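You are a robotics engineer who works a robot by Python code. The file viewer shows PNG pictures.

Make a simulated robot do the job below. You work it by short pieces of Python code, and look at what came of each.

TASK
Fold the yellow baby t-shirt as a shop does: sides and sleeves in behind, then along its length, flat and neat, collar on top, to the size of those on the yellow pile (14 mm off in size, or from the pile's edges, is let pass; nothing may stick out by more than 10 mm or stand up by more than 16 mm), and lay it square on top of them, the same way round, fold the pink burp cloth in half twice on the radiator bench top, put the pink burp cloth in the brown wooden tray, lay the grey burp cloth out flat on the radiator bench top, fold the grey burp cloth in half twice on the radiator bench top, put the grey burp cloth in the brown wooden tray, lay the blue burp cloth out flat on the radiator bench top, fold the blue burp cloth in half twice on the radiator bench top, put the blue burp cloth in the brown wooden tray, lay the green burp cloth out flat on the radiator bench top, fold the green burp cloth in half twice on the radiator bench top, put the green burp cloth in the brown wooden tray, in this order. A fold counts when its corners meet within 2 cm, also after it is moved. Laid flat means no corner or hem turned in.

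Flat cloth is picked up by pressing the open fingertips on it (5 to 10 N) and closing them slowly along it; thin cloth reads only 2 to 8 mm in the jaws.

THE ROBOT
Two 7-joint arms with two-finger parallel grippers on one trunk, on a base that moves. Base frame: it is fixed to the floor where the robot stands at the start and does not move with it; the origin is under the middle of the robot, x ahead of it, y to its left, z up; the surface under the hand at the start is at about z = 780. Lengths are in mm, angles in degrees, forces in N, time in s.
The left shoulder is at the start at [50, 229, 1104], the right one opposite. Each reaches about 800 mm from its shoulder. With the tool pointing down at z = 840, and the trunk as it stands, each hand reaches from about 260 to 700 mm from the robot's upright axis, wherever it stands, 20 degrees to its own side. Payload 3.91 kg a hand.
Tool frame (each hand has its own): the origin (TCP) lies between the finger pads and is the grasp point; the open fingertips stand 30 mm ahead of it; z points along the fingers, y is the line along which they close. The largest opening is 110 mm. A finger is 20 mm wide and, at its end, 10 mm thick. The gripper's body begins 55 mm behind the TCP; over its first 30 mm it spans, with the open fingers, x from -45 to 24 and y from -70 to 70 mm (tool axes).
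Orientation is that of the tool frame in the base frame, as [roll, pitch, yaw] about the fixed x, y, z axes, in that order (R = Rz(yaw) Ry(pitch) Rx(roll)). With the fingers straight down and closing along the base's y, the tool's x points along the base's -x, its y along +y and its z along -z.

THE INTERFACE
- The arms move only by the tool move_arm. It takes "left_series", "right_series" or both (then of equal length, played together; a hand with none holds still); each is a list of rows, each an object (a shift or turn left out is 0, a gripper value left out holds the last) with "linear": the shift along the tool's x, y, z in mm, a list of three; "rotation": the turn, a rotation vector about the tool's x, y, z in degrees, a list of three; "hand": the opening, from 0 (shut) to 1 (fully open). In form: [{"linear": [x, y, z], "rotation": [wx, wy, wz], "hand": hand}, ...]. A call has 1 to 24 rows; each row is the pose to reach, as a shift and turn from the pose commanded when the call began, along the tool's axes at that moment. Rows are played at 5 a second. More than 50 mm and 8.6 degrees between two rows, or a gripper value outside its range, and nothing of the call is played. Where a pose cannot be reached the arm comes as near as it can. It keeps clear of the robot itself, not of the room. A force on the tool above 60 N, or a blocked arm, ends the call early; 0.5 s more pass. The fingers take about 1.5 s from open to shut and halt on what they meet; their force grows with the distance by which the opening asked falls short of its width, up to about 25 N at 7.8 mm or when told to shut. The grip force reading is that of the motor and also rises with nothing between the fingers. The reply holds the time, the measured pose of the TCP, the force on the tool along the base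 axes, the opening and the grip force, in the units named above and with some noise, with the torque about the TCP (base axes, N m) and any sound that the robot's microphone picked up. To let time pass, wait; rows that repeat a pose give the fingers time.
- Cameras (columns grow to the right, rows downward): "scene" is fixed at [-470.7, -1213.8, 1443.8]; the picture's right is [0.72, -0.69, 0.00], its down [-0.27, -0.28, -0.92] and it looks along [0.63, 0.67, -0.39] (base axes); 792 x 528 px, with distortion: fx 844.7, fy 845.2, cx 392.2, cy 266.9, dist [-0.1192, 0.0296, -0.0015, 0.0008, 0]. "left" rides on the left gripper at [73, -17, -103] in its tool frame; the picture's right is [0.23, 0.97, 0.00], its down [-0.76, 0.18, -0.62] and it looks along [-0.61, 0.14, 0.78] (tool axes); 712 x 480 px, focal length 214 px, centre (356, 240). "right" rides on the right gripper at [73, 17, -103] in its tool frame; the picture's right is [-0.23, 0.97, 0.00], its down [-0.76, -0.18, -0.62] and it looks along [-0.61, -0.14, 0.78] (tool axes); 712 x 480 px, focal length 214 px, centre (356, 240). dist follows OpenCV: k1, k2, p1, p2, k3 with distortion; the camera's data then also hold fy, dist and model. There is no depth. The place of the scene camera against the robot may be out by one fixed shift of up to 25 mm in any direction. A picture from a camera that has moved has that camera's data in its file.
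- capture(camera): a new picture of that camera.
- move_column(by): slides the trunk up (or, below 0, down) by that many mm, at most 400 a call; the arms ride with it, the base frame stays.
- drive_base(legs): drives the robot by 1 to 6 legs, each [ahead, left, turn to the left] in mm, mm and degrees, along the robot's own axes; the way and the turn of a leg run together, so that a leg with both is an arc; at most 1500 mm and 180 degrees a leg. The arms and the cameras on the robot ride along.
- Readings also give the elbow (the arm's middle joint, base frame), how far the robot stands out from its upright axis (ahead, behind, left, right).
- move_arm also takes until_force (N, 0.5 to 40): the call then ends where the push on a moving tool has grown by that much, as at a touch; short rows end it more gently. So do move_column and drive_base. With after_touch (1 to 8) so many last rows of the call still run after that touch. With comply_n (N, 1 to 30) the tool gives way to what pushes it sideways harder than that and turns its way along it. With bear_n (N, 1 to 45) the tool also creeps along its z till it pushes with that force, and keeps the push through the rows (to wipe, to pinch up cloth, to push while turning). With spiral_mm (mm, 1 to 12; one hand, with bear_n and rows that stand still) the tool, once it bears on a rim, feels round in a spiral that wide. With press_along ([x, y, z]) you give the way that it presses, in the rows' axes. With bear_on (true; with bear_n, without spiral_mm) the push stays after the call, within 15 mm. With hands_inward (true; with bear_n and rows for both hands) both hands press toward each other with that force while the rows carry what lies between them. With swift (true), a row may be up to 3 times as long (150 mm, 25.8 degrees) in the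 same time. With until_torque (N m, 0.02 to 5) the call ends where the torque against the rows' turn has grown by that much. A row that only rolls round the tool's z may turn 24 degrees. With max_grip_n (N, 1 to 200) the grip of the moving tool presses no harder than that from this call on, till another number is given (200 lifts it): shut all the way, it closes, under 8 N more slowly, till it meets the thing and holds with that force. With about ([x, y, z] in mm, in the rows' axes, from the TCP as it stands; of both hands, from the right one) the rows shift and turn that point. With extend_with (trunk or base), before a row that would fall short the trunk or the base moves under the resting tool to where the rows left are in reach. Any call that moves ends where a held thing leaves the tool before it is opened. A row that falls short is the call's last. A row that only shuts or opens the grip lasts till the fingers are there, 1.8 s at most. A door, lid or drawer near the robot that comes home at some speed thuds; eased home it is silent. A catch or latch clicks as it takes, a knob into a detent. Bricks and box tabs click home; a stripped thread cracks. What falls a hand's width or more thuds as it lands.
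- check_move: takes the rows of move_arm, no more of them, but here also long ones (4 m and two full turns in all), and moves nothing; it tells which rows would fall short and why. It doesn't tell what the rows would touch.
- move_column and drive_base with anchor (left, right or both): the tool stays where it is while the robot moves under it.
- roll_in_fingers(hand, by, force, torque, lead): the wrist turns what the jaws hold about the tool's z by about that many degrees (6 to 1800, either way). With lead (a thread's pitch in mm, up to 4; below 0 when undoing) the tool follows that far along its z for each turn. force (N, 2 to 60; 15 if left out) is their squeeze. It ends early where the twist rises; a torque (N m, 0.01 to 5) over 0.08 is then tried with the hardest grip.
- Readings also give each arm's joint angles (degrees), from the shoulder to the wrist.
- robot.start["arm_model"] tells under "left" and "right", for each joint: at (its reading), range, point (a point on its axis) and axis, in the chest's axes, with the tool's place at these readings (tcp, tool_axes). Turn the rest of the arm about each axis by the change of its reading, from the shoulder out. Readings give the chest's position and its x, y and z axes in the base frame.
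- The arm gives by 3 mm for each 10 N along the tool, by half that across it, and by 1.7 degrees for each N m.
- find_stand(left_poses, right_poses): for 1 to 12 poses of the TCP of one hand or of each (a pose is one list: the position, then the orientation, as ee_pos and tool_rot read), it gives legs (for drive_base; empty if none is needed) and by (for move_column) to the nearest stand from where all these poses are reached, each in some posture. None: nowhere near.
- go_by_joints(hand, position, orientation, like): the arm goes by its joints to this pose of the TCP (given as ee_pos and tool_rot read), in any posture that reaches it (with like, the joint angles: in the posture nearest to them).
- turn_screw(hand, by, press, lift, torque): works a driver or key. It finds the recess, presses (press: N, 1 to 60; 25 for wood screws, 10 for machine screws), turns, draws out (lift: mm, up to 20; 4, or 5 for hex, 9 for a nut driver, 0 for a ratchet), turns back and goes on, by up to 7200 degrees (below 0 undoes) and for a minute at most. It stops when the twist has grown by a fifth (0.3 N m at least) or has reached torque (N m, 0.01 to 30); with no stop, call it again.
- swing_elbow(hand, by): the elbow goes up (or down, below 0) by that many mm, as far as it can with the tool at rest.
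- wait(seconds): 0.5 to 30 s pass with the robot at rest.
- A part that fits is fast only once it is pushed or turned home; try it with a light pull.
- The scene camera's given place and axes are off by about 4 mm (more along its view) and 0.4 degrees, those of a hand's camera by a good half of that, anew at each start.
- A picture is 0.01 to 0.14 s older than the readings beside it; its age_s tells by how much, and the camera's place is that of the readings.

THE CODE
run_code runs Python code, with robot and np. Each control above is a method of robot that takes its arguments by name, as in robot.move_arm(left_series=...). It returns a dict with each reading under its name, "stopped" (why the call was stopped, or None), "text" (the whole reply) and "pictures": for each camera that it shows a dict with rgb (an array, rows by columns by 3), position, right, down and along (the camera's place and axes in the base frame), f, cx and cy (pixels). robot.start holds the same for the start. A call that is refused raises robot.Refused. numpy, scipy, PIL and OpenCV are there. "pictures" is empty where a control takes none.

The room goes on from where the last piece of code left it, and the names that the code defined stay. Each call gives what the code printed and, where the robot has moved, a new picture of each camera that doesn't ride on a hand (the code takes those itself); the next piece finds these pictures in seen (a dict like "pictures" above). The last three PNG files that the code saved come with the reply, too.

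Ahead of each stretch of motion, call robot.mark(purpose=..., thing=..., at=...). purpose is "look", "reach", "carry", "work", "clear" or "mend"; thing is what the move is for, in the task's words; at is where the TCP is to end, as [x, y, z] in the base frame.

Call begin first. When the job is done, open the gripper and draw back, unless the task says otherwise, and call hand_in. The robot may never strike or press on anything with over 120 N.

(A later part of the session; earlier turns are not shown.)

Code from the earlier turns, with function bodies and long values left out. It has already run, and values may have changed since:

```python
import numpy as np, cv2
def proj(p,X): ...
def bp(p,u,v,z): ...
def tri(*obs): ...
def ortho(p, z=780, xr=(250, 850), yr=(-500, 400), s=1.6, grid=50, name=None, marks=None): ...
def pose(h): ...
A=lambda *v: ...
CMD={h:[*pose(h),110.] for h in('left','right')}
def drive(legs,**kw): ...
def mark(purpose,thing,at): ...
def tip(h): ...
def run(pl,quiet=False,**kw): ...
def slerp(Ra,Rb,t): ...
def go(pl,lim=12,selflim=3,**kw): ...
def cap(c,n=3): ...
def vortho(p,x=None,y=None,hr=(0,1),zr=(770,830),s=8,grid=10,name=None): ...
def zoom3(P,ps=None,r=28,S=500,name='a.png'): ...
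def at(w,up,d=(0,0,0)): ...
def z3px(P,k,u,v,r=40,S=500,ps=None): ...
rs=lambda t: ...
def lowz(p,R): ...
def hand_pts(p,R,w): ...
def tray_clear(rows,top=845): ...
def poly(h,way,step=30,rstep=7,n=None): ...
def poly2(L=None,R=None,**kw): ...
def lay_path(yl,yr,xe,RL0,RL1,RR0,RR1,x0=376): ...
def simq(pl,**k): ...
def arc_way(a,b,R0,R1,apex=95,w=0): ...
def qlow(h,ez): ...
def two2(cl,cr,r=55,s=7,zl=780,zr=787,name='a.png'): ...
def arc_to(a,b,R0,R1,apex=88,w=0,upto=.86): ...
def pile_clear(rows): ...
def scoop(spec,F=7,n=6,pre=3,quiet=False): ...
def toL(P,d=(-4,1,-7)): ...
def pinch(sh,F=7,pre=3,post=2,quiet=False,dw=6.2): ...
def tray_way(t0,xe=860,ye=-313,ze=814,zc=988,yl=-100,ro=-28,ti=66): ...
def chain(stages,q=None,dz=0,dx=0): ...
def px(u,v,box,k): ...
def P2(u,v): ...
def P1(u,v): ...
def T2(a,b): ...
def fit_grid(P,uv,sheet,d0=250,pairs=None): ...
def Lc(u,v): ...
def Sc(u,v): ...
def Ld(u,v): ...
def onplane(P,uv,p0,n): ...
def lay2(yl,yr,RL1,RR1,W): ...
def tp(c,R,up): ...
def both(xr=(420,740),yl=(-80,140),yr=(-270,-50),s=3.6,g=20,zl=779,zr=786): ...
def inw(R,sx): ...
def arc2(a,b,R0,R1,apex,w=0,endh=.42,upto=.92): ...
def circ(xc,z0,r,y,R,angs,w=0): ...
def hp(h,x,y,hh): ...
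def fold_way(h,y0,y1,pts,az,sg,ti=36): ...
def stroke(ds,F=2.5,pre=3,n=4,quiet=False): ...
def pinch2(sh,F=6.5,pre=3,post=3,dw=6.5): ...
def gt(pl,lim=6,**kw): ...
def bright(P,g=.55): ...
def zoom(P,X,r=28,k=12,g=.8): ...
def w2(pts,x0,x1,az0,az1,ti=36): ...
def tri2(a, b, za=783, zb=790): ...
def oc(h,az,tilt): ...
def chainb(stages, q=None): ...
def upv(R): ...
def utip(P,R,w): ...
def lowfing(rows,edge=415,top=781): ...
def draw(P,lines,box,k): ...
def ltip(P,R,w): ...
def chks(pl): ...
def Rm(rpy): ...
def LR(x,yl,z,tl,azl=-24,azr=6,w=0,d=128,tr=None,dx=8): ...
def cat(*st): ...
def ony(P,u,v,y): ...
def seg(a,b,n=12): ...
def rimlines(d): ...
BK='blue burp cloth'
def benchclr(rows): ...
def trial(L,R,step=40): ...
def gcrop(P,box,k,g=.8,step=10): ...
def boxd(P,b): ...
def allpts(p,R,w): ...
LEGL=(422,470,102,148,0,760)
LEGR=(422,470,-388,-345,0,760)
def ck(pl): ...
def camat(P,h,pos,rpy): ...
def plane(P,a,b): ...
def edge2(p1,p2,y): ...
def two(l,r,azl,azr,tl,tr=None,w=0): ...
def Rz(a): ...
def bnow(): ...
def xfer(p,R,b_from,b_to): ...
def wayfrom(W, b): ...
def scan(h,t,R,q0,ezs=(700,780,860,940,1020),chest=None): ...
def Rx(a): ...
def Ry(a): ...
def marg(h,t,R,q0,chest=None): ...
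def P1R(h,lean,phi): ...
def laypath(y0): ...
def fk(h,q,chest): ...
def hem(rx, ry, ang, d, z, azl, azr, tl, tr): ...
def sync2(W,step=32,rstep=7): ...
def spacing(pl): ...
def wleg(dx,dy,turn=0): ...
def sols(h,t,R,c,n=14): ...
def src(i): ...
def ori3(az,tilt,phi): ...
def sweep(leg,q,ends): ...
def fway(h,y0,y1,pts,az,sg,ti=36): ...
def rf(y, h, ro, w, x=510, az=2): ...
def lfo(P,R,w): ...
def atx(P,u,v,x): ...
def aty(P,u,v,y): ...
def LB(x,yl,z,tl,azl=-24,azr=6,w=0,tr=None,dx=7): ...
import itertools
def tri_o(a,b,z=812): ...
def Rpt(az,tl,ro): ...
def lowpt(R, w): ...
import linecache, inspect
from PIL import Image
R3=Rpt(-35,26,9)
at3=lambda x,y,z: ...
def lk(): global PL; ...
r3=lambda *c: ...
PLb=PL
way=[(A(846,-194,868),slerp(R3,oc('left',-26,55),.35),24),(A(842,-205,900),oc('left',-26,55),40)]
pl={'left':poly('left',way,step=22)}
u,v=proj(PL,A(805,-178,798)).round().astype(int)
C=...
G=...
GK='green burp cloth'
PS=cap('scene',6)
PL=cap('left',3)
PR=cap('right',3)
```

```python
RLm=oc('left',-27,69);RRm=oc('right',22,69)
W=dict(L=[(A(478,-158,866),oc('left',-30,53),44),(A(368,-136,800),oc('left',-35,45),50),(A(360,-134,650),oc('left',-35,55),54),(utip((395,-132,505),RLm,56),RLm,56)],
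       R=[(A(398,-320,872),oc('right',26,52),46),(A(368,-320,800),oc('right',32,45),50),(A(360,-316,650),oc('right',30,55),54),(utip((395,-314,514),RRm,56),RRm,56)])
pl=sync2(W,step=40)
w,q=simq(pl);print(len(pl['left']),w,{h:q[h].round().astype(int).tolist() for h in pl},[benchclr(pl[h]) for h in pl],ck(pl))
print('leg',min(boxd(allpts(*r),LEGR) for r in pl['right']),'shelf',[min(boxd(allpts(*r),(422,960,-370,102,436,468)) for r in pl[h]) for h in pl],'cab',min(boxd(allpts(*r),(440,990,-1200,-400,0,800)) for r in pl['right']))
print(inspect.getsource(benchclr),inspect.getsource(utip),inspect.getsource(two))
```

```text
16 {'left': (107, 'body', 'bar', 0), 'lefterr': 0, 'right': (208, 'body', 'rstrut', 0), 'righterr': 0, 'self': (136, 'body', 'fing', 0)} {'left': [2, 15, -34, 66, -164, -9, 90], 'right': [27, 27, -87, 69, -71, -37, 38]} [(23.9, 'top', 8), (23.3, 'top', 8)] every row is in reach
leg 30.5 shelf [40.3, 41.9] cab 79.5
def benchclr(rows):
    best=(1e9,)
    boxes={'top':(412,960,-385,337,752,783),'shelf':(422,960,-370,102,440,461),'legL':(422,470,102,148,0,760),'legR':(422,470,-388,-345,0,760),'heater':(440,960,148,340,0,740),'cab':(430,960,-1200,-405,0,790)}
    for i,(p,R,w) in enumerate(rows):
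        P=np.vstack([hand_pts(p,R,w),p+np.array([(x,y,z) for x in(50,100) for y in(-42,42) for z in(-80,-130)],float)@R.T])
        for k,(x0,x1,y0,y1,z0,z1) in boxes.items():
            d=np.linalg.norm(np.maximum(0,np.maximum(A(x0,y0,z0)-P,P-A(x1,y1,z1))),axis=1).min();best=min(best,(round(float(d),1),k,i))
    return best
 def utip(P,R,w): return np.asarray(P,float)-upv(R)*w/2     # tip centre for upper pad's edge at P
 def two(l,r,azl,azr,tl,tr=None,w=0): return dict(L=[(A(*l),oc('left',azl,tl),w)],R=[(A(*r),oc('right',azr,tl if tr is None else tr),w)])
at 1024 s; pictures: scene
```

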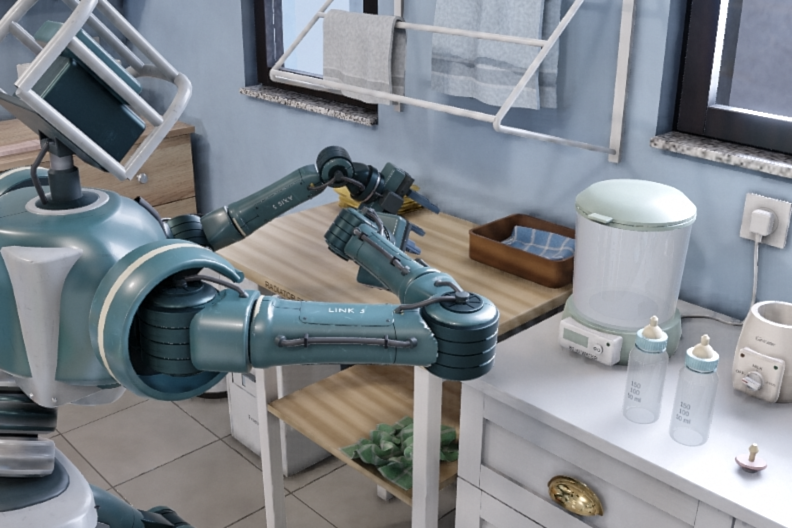

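```python
mark('reach',GK,pl['left'][-1][0]);go(pl,selflim=20)
PL=cap('left',6);PR=cap('right',6);PS=cap('scene',4)
Image.fromarray(np.hstack([bright(PL,.75)['rgb'],bright(PR,.75)['rgb']])).save('h.png');print(PL['position'],PR['position'])
a=ortho(bright(PL,.7),455,(400,560),(-240,-90),5,10);b=ortho(bright(PR,.7),463.5,(400,560),(-370,-220),5,10)
Image.fromarray(np.hstack([a,b])).save('o.png')
```

```text
{'left': (107, 'body', 'bar'), 'right': (208, 'body', 'rstrut'), 'self': (136, 'body', 'fing')}
  reply: ['stops so far: 1']
t 1028.1 stopped None base [-100.3, -228.1, -0.4] chest [-103.0, -225.6, 1022.7]
  left [361.4, -114.4, 488.4] [110.9, -0.1, 63.1] F [0.3, -0.2, 0.0] w 56.5 g 0.0 elb [-12.8, 88.1, 726.1] q [5, 18, -41, 66, -139, -11, 70] err [ 0.3  0.3 -1.2]
  right [360.5, -328.5, 497.3] [-111.4, 0.1, -68.0] F [-0.5, -0.9, 0.5] w 56.5 g 0.0 elb [62.9, -578.9, 763.0] q [24, 27, -81, 70, -73, -34, 36] err [ 0.8 -0.2 -1.3]
[(501, 'fing', 'steril'), (377, 'body', 'steril')] (156, 'fing', 'fing')
[301.581    -3.716   510.46325] [ 292.54052 -433.97348  516.56152]
at 1028 s; pictures: scene, h.png, o.png
```

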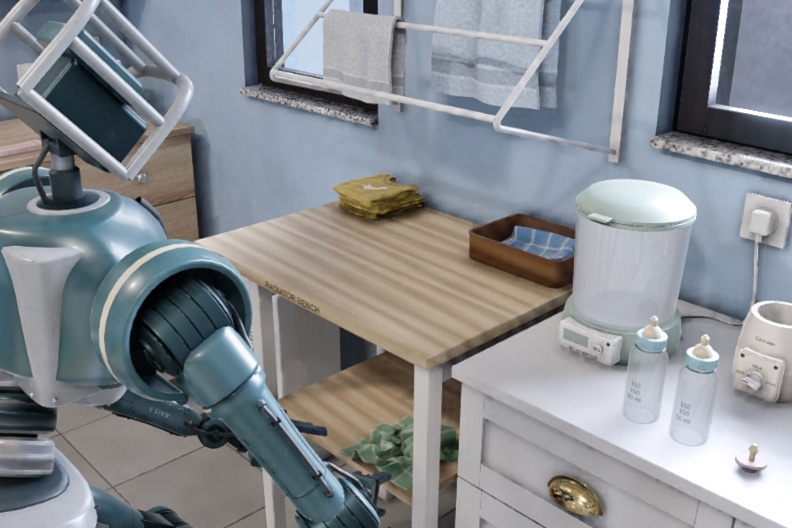

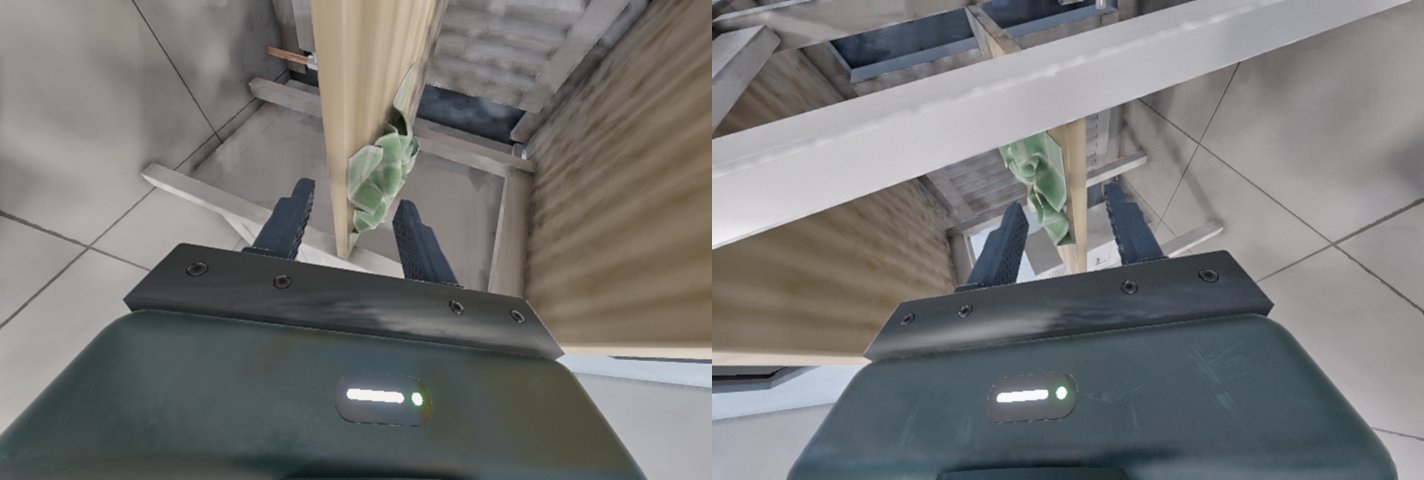

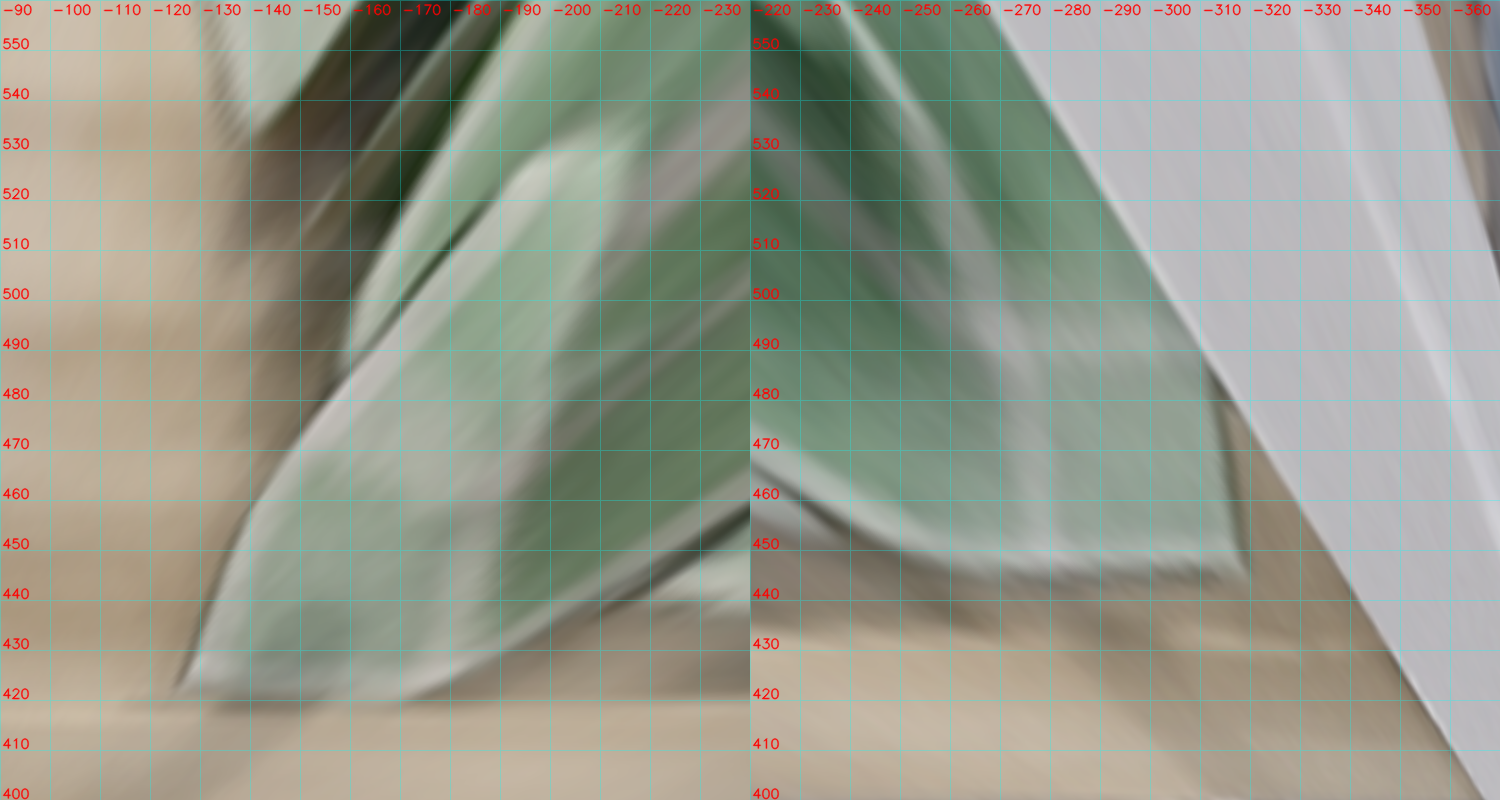

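```python
RLb=oc('left',-22,70);RRb=oc('right',12,70)
RLn=oc('left',-24,70);RRn=oc('right',15,70)
W=dict(L=[(utip((422,-141,478),RLn,56),RLn,56),(utip((453,-150,468),RLb,56),RLb,56)],
       R=[(utip((430,-304,487),RRn,56),RRn,56),(utip((472,-297,478),RRb,56),RRb,56)])
pl=sync2(W,step=22)
w,q=simq(pl);print(len(pl['left']),w,{h:q[h].round().astype(int).tolist() for h in pl},ck(pl))
print('leg',[boxd(allpts(*r),(428,476,-390,-346,0,760)) for r in pl['right']],'shelfL',[boxd(allpts(*r),(421,960,-370,102,434,455)) for r in pl['left']],'shelfR',[boxd(allpts(*r),(430,960,-370,102,444,464)) for r in pl['right']])
mark('reach',GK,pl['left'][-1][0]);go(pl)
PL0,PR0=PL,PR
PL=cap('left',5);PR=cap('right',5);PS=cap('scene')
Image.fromarray(np.hstack([gcrop(PL,(270,90,450,290),4.5,.75),gcrop(PR,(262,90,442,290),4.5,.75)])).save('a.png')
Image.fromarray(gcrop(PS,(290,395,460,515),8,.8)).save('b.png')
```

```text
5 {'left': (479, 'body', 'steril', 4), 'lefterr': 0, 'right': (357, 'body', 'steril', 4), 'righterr': 0, 'self': (110, 'body', 'body', 4)} {'left': [20, 6, -48, 35, -140, -24, 79], 'right': [30, 4, -82, 31, -81, -36, 56]} every row is in reach
leg [31.3, 30.3, 29.9, 29.4, 19.2] shelfL [29.5, 19.3, 13.4, 13.2, 10.8] shelfR [37.7, 24.8, 15.1, 13.1, 8.7]
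{'left': (479, 'body', 'steril'), 'right': (357, 'body', 'steril'), 'self': (110, 'body', 'body')}
  reply: ['stops so far: 1']
t 1029.6 stopped None base [-100.3, -228.1, -0.4] chest [-103.0, -225.6, 1022.8]
  left [418.4, -135.7, 451.3] [110.3, 0.0, 67.9] F [0.3, -0.3, 0.3] w 56.5 g 0.0 elb [68.9, 19.9, 737.0] q [21, 6, -50, 34, -138, -24, 79] err [ 0.4  0.2 -0.6]
  right [436.1, -305.1, 460.4] [-110.1, 0.0, -78.1] F [-0.4, -0.8, 0.8] w 56.5 g 0.0 elb [105.0, -455.8, 755.0] q [30, 4, -81, 31, -82, -36, 56] err [ 1.  -0.2 -1.5]
[(477, 'body', 'steril'), (356, 'body', 'steril')] (110, 'body', 'body')
at 1030 s; pictures: scene, a.png, b.png
```

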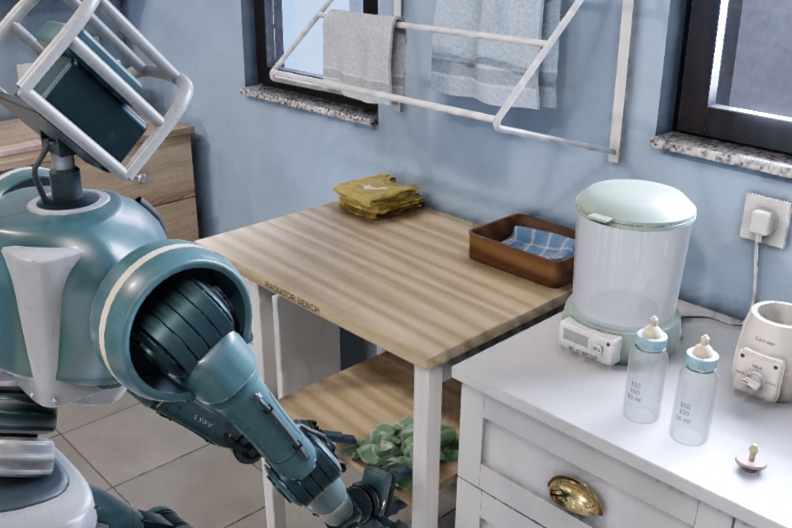

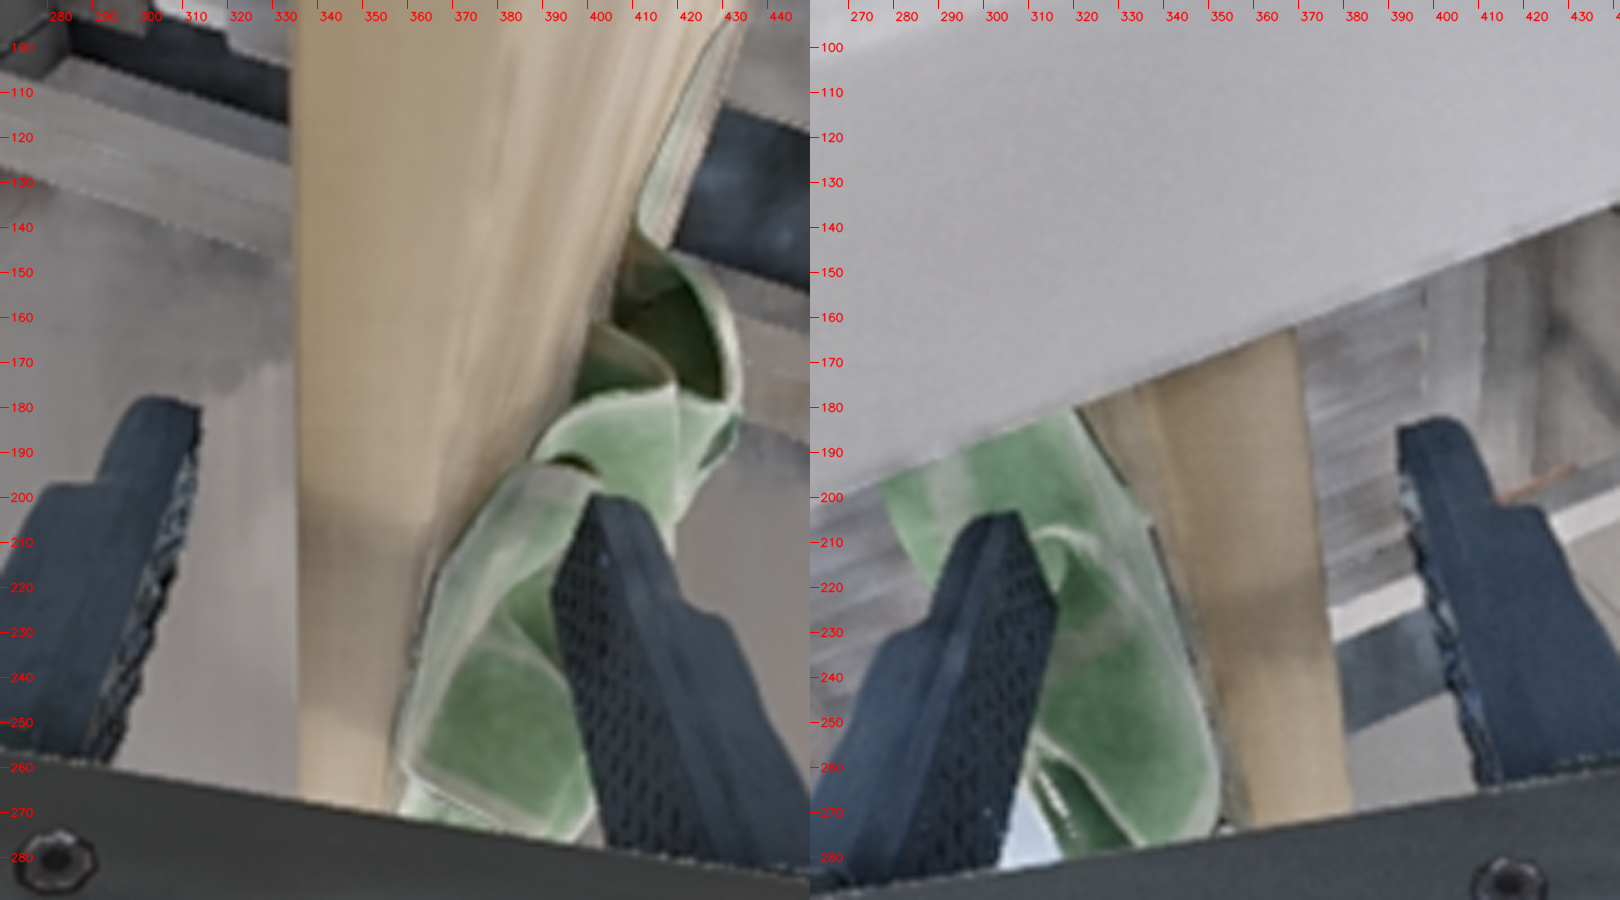

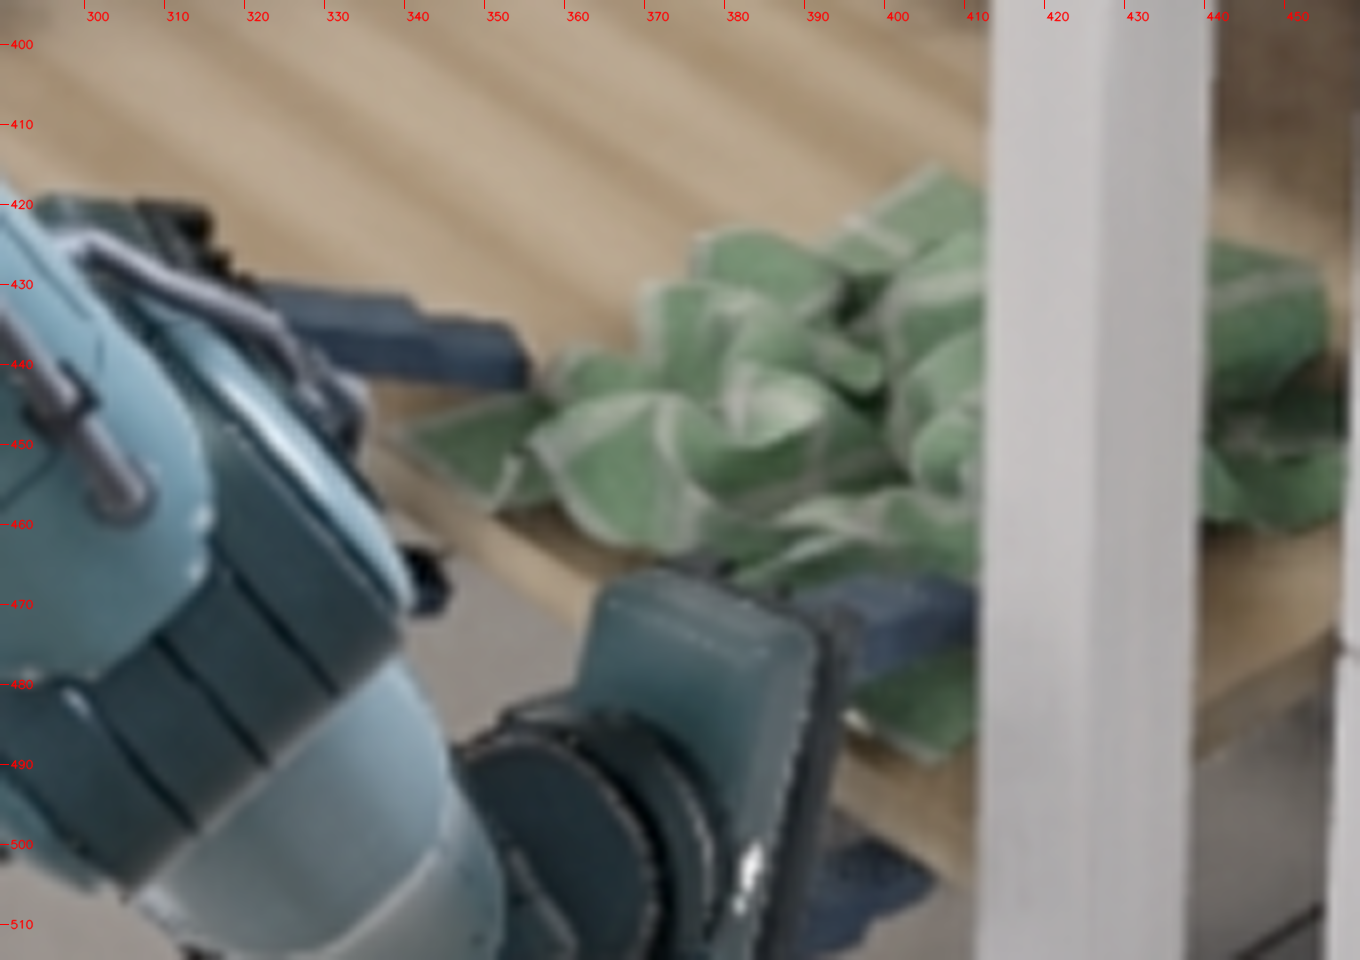

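```python
print('L corner',tri((PL0,*proj(PL0,A(422,-125,455))),(PL,360.5,234.5)))
print('R corner',tri((PR0,*proj(PR0,A(445,-319.5,463.5))),(PR,337,205)))
a=ortho(bright(PL,.7),454,(400,500),(-210,-110),7,10);b=ortho(bright(PR,.7),463,(410,510),(-350,-250),7,10)
Image.fromarray(np.hstack([a,b])).save('o.png')
```

```text
L corner (array([ 397.1, -102.8,  463.2]), [3.2, 3.2])
R corner (array([ 445.3, -319.2,  463.4]), [0.1, 0.1])
at 1030 s; pictures: o.png
```

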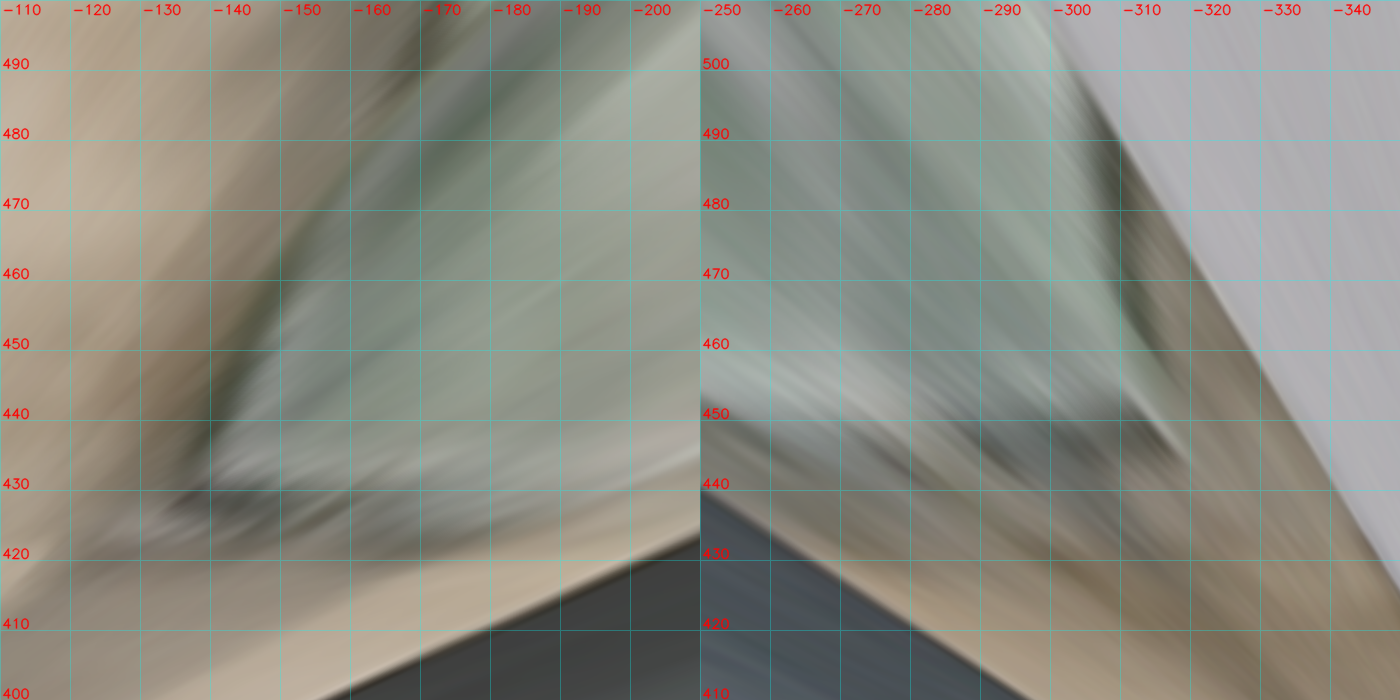

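```python
p,R=pose('left');e=p+30*R[:,2]+28*upv(R);print(e,proj(PS,e+10*R[:,0]),proj(PS,e-10*R[:,0]))
fx=e-10*R[:,0] if (e-10*R[:,0])[1]<(e+10*R[:,0])[1] else e+10*R[:,0]
du=proj(PS,fx)-A(355.3,443.3);print('pix offset',du)
for z in(454,455,456): print(z,'corner',bp(PS,338.3+du[0],448.7+du[1],z).round(1),'hem',bp(PS,351+du[0],458.5+du[1],z).round(1),'side',bp(PS,352+du[0],444.5+du[1],z).round(1), 'view0',bp(PL0,*proj(PL0,A(422,-125,455)),z).round(1),'view1',bp(PL,*proj(PL,A(429,-137,454)),z).round(1))
```

```text
[ 453.46991131 -149.94041428  467.15282062] [350.89077071 442.58173897] [354.13806335 447.94863993]
pix offset [-1.16193665  4.64863993]
454 corner [ 424.5 -135.9  454. ] hem [ 421.5 -178.2  454. ] side [ 454.2 -143.6  454. ] view0 [ 424.2 -127.2  454. ] view1 [ 429. -137.  454.]
455 corner [ 423.6 -137.   455. ] hem [ 420.6 -179.2  455. ] side [ 453.3 -144.7  455. ] view0 [ 422. -125.  455.] view1 [ 424.6 -131.1  455. ]
456 corner [ 422.7 -138.1  456. ] hem [ 419.8 -180.3  456. ] side [ 452.4 -145.8  456. ] view0 [ 419.8 -122.8  456. ] view1 [ 420.2 -125.2  456. ]
at 1030 s; pictures: none, as the robot has not moved
```

```python
mark('work',GK,utip((426,-151,455),RLb,56)-30*RLb[:,2])
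pl=poly2(L=[(utip((451.5,-153,457.5),RLb,56),RLb,56)],R=[(utip((472,-297,469),RRb,56),RRb,56)],step=8);run(pl,quiet=True)
stroke({'left':(-26,2,0)},F=3.5,pre=3,n=5,quiet=True)
mark('work',GK,utip((435,-298,463),RRb,56)-30*RRb[:,2])
stroke({'right':(-38,-1,0)},F=3.5,pre=4,n=7)
for h in('left','right'):
    p,R=pose(h);print(h,'upper edge',(p+30*R[:,2]+28*upv(R)).round(1))
PL=cap('left');PR=cap('right');PS=cap('scene')
Image.fromarray(np.hstack([gcrop(PL,(270,90,450,290),4.5,.8),gcrop(PR,(262,90,442,290),4.5,.8)])).save('a.png')
Image.fromarray(gcrop(PS,(290,395,460,515),8,.8)).save('b.png')
```

```text
reply: ['stops so far: 1']
  reply: ['stops so far: 1']
left contact z 428.8
  reply: ['stops so far: 1']
t 1035.2 stopped None base [-100.2, -228.1, -0.4] chest [-103.3, -225.6, 1022.8]
  left [391.8, -137.6, 439.0] [109.9, 0.1, 67.9] F [0.8, -0.7, 2.9] w 57.2 g 2.0 elb [52.0, 22.0, 731.0] q [17, 6, -51, 35, -137, -27, 77] err [-0.1  0.1  0. ]
  right [398.3, -306.2, 447.2] [-110.0, -0.1, -78.1] F [0.3, -1.2, 3.1] w 57.0 g 1.1 elb [83.0, -472.0, 744.0] q [26, 7, -81, 37, -81, -39, 53] err [0. 0. 0.]
[(498, 'body', 'steril'), (390, 'body', 'steril')] (109, 'body', 'body')
right contact z 436.9
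left upper edge [ 426.8 -151.8  455.1]
right upper edge [ 435.2 -298.4  463.3]
at 1035 s; pictures: scene, a.png, b.png
```

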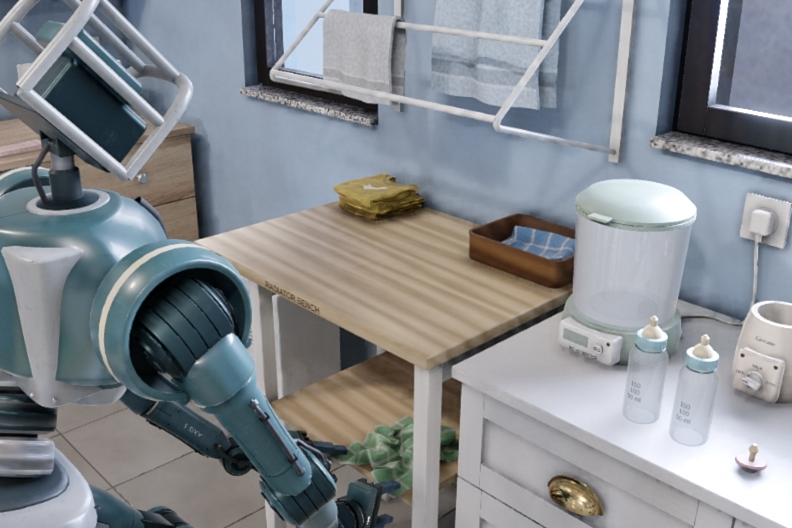

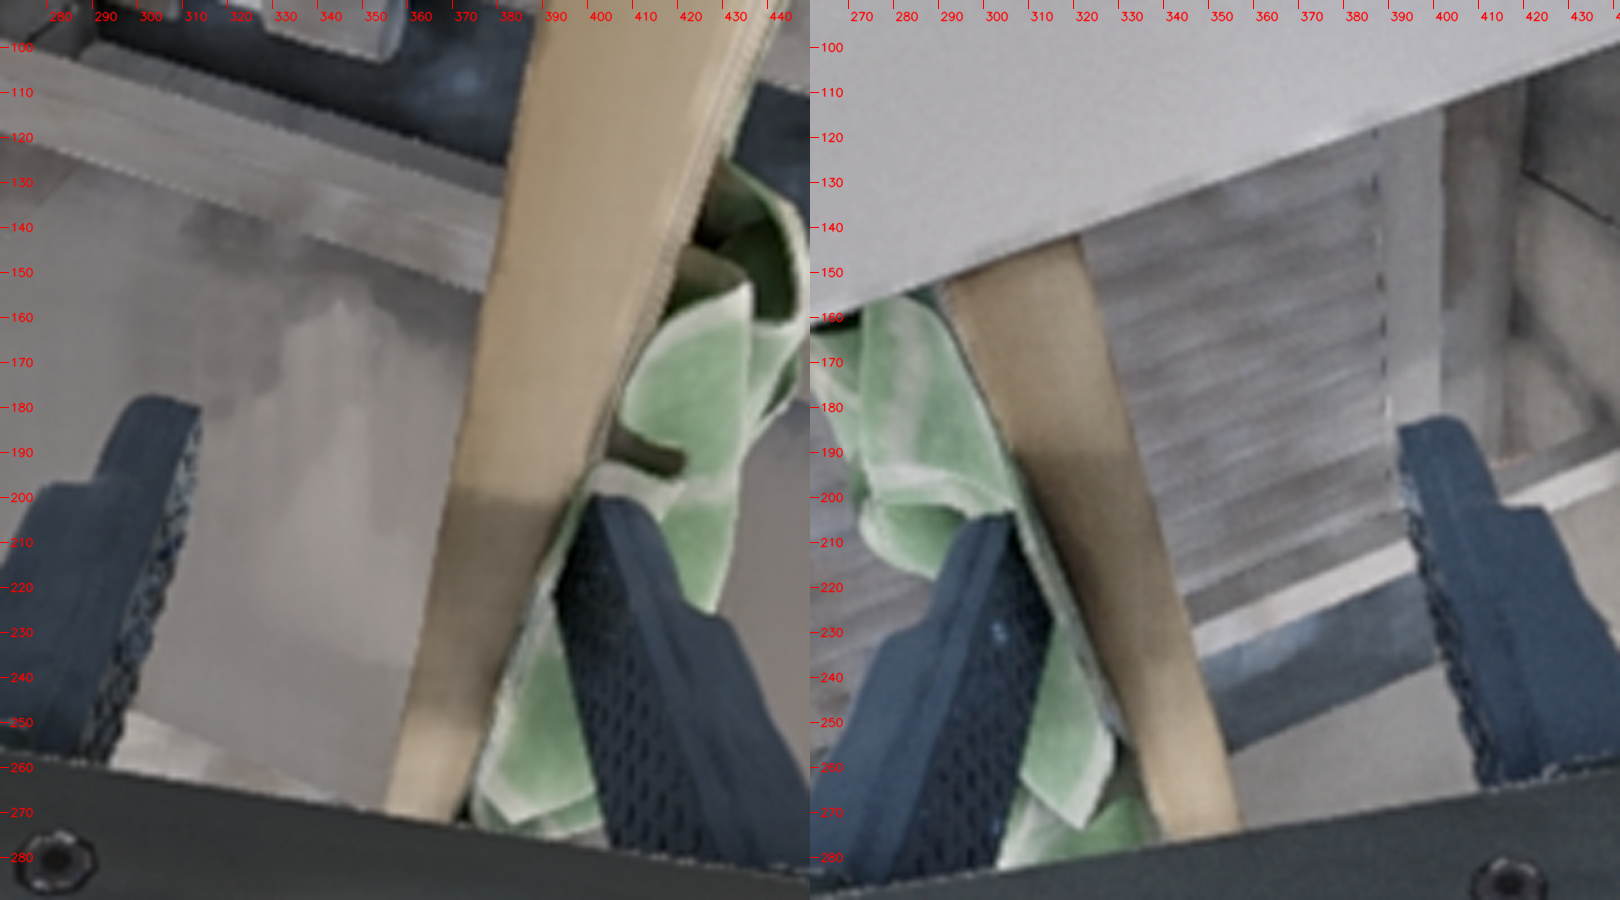

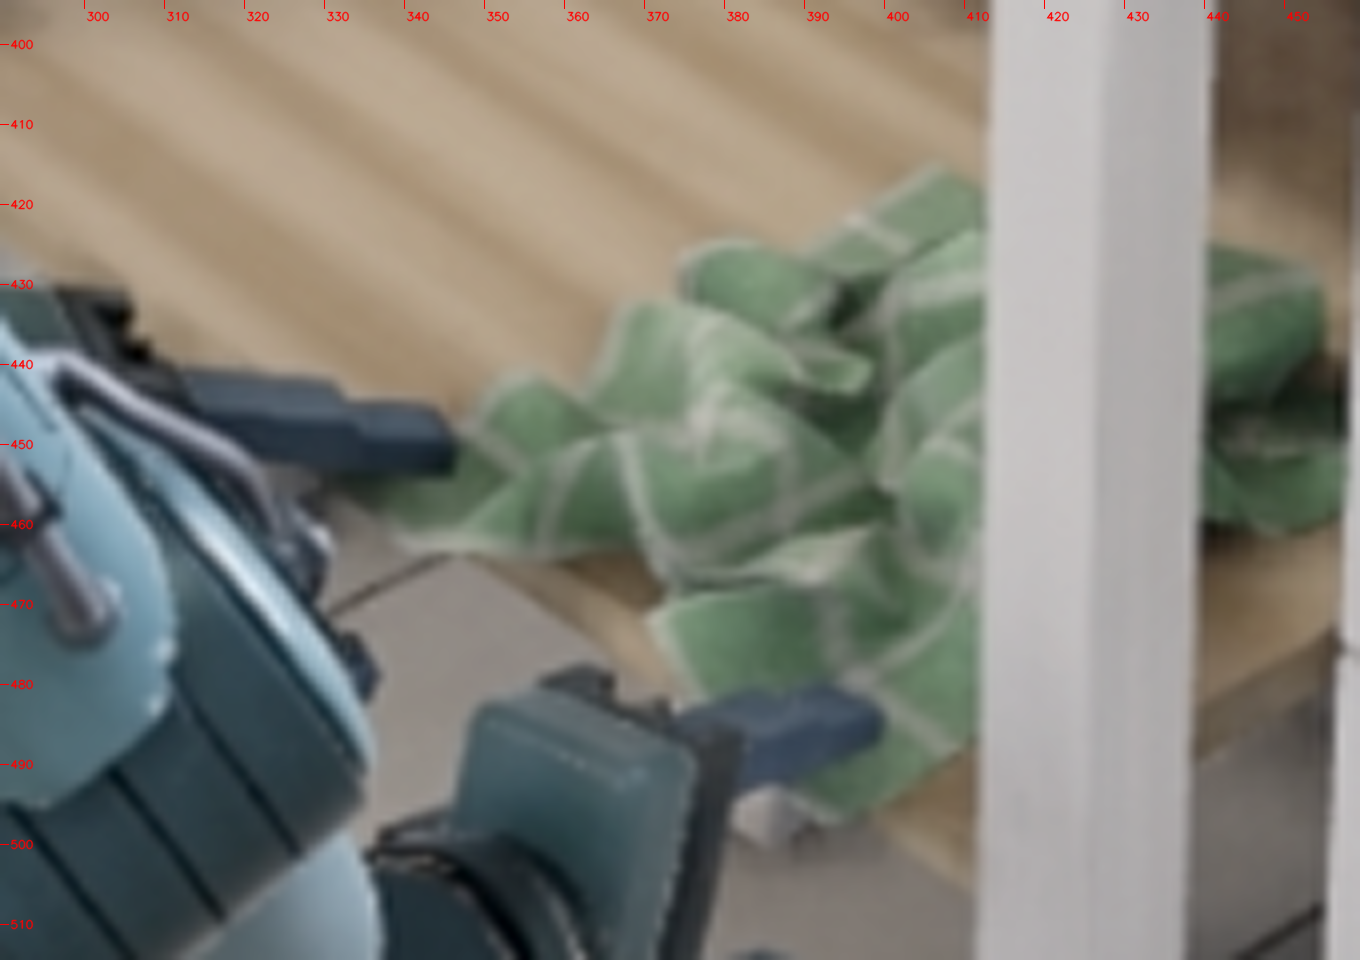

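```python
RLg=oc('left',-30,70);RRg=oc('right',18,70);RLh=oc('left',-27,70);RRh=oc('right',15,70)
Lw=[(utip((417,-149,461),RLh,48),RLh,48),(utip((414,-147,461),RLg,20),RLg,20),(utip((414,-147,456),RLg,4),RLg,4),(A(414,-147,455),RLg,0)]
Rw=[(utip((427,-300,468),RRh,48),RRh,48),(utip((425,-301,468),RRg,20),RRg,20),(utip((425,-301,464),RRg,4),RRg,4),(A(425,-301,463),RRg,0)]
pl=poly2(L=Lw,R=Rw,step=12)
for h in pl: pl[h]+=[pl[h][-1]]*3
print([boxd(allpts(*r),(423,960,-370,102,434,454)) for r in pl['left']],[boxd(allpts(*r),(432,960,-370,102,444,462)) for r in pl['right']],min(boxd(allpts(*r),LEGR) for r in pl['right']))
mark('reach',GK,pl['left'][-1][0]);go(pl)
PL=cap('left');PR=cap('right');PS=cap('scene')
Image.fromarray(np.hstack([gcrop(PL,(290,120,430,290),5,.8),gcrop(PR,(282,120,422,290),5,.8)])).save('a.png')
Image.fromarray(gcrop(PS,(290,395,460,515),8,.8)).save('b.png')
```

```text
[6.0, 8.2, 8.9, 8.1, 5.7, 4.1, 4.1, 4.1, 4.1] [6.1, 7.7, 8.0, 7.1, 5.3, 4.0, 4.0, 4.0, 4.0] 30.9
{'left': (488, 'fing', 'steril'), 'right': (372, 'body', 'steril'), 'self': (118, 'fing', 'fing')}
  reply: ['stops so far: 1']
t 1037.1 stopped None base [-100.3, -228.1, -0.4] chest [-103.1, -225.6, 1022.8]
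  left [387.6, -132.0, 463.3] [110.1, -0.2, 60.0] F [-0.7, -0.1, 1.7] w 3.0 g 5.4 elb [48.0, 69.9, 736.1] q [17, 16, -57, 48, -138, -21, 81] err [0. 0. 0.]
  right [397.9, -309.9, 472.3] [-110.1, 0.2, -71.9] F [-0.9, -1.0, 0.6] w 1.8 g 24.6 elb [83.1, -518.7, 751.0] q [26, 16, -81, 51, -80, -35, 47] err [-0.3 -0.2 -1. ]
[(489, 'fing', 'steril'), (372, 'body', 'steril')] (119, 'fing', 'fing')
at 1037 s; pictures: scene, a.png, b.png
```

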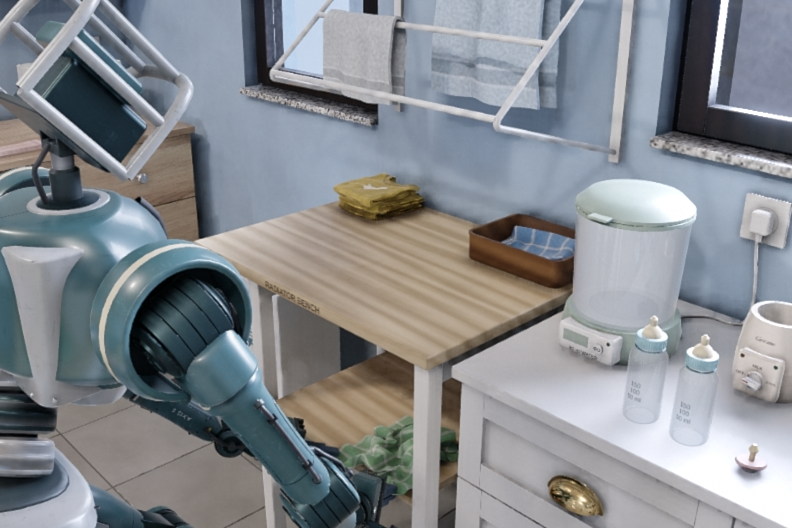

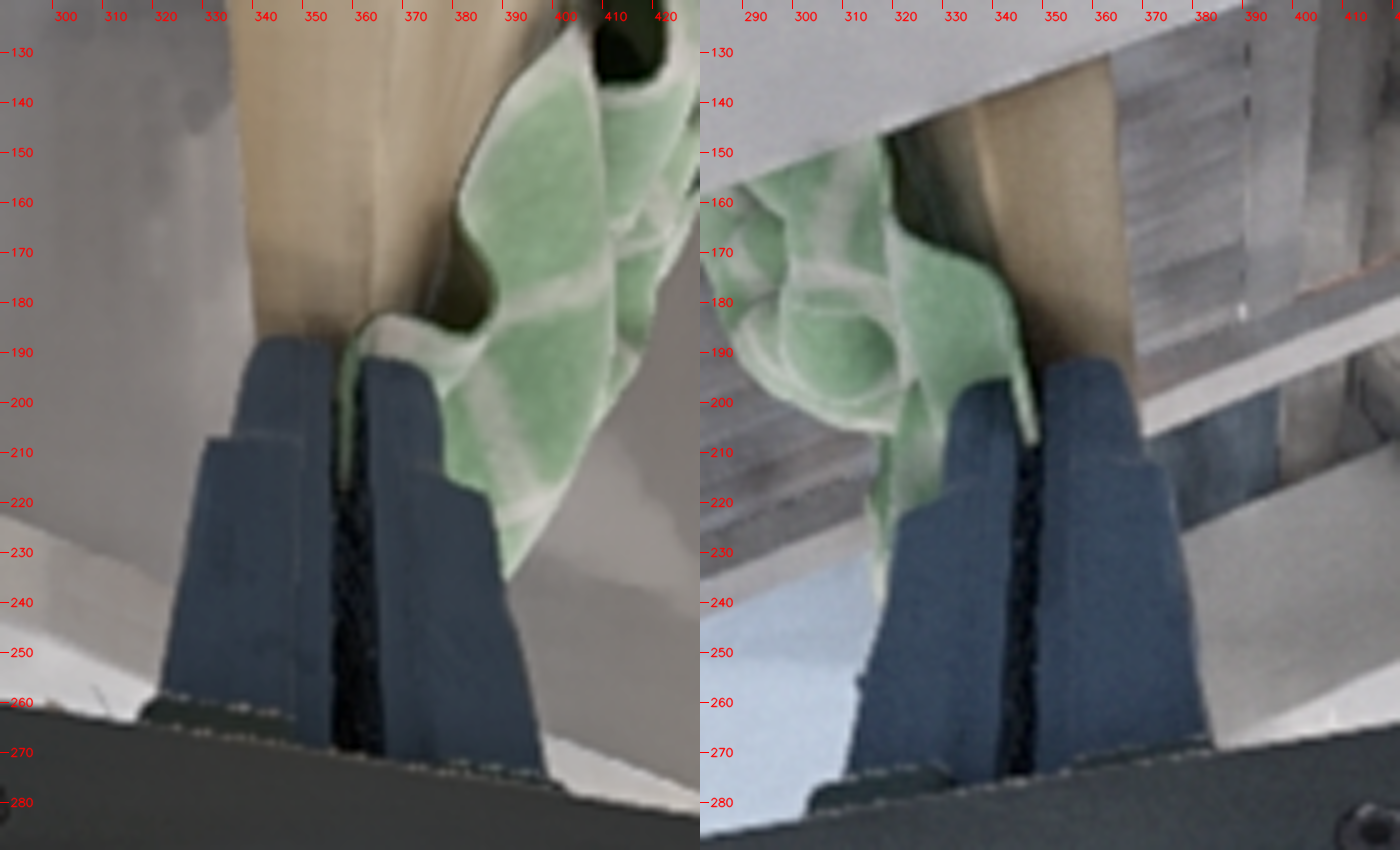

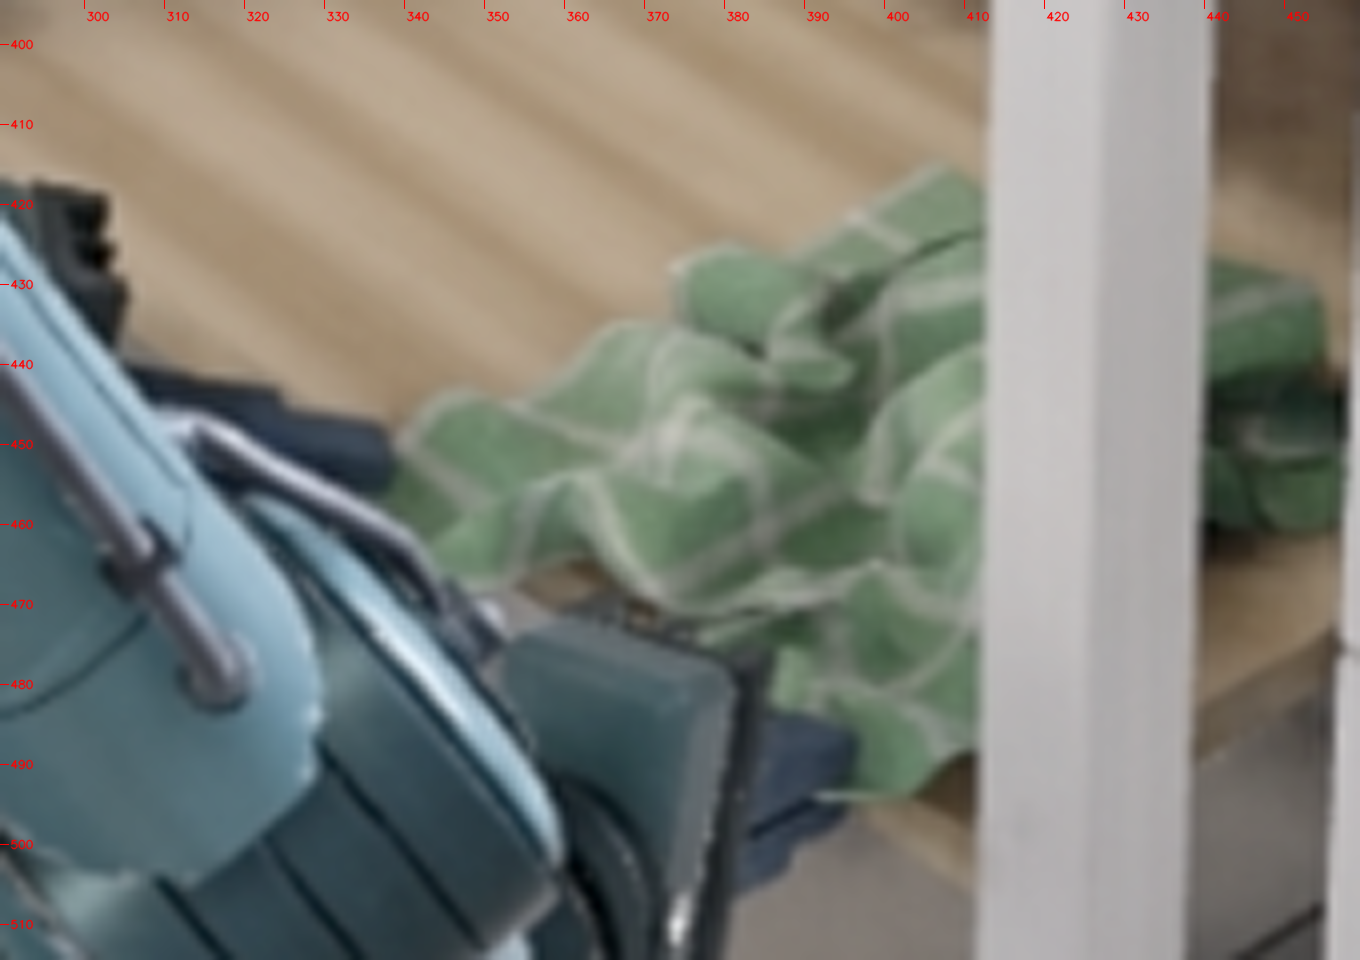

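```python
print(CMD['left'][2],CMD['right'][2])
W=cat(two((411,-146,457),(422,-301,465),-30,19,70),two((392,-143,480),(402,-301,488),-31,24,68))
pl=sync2(W,step=14)
mark('carry',GK,pl['left'][-1][0]);go(pl)
PL=cap('left');PR=cap('right');PS=cap('scene')
Image.fromarray(np.hstack([gcrop(PL,(290,120,430,290),5,.8),gcrop(PR,(282,120,422,290),5,.8)])).save('a.png')
```

```text
3.552713678800501e-15 3.552713678800501e-15
{'left': (487, 'fing', 'steril'), 'right': (369, 'body', 'steril'), 'self': (120, 'fing', 'fing')}
  reply: ['stops so far: 1']
t 1038.2 stopped None base [-100.2, -228.1, -0.4] chest [-102.9, -225.5, 1022.8]
  left [368.9, -128.4, 491.6] [112.3, 0.2, 59.0] F [-0.1, -0.5, 0.0] w 2.2 g 3.8 elb [9.1, 95.9, 733.1] q [9, 20, -47, 66, -136, -9, 72] err [0.7 0.3 0.4]
  right [375.7, -312.1, 498.4] [-112.1, 0.0, -66.2] F [-0.3, -1.0, 0.3] w 1.8 g 24.9 elb [72.1, -566.1, 761.0] q [25, 25, -80, 67, -73, -31, 35] err [-0.9  0.2 -0.8]
[(486, 'fing', 'steril'), (370, 'body', 'steril')] (123, 'fing', 'fing')
at 1038 s; pictures: scene, a.png
```

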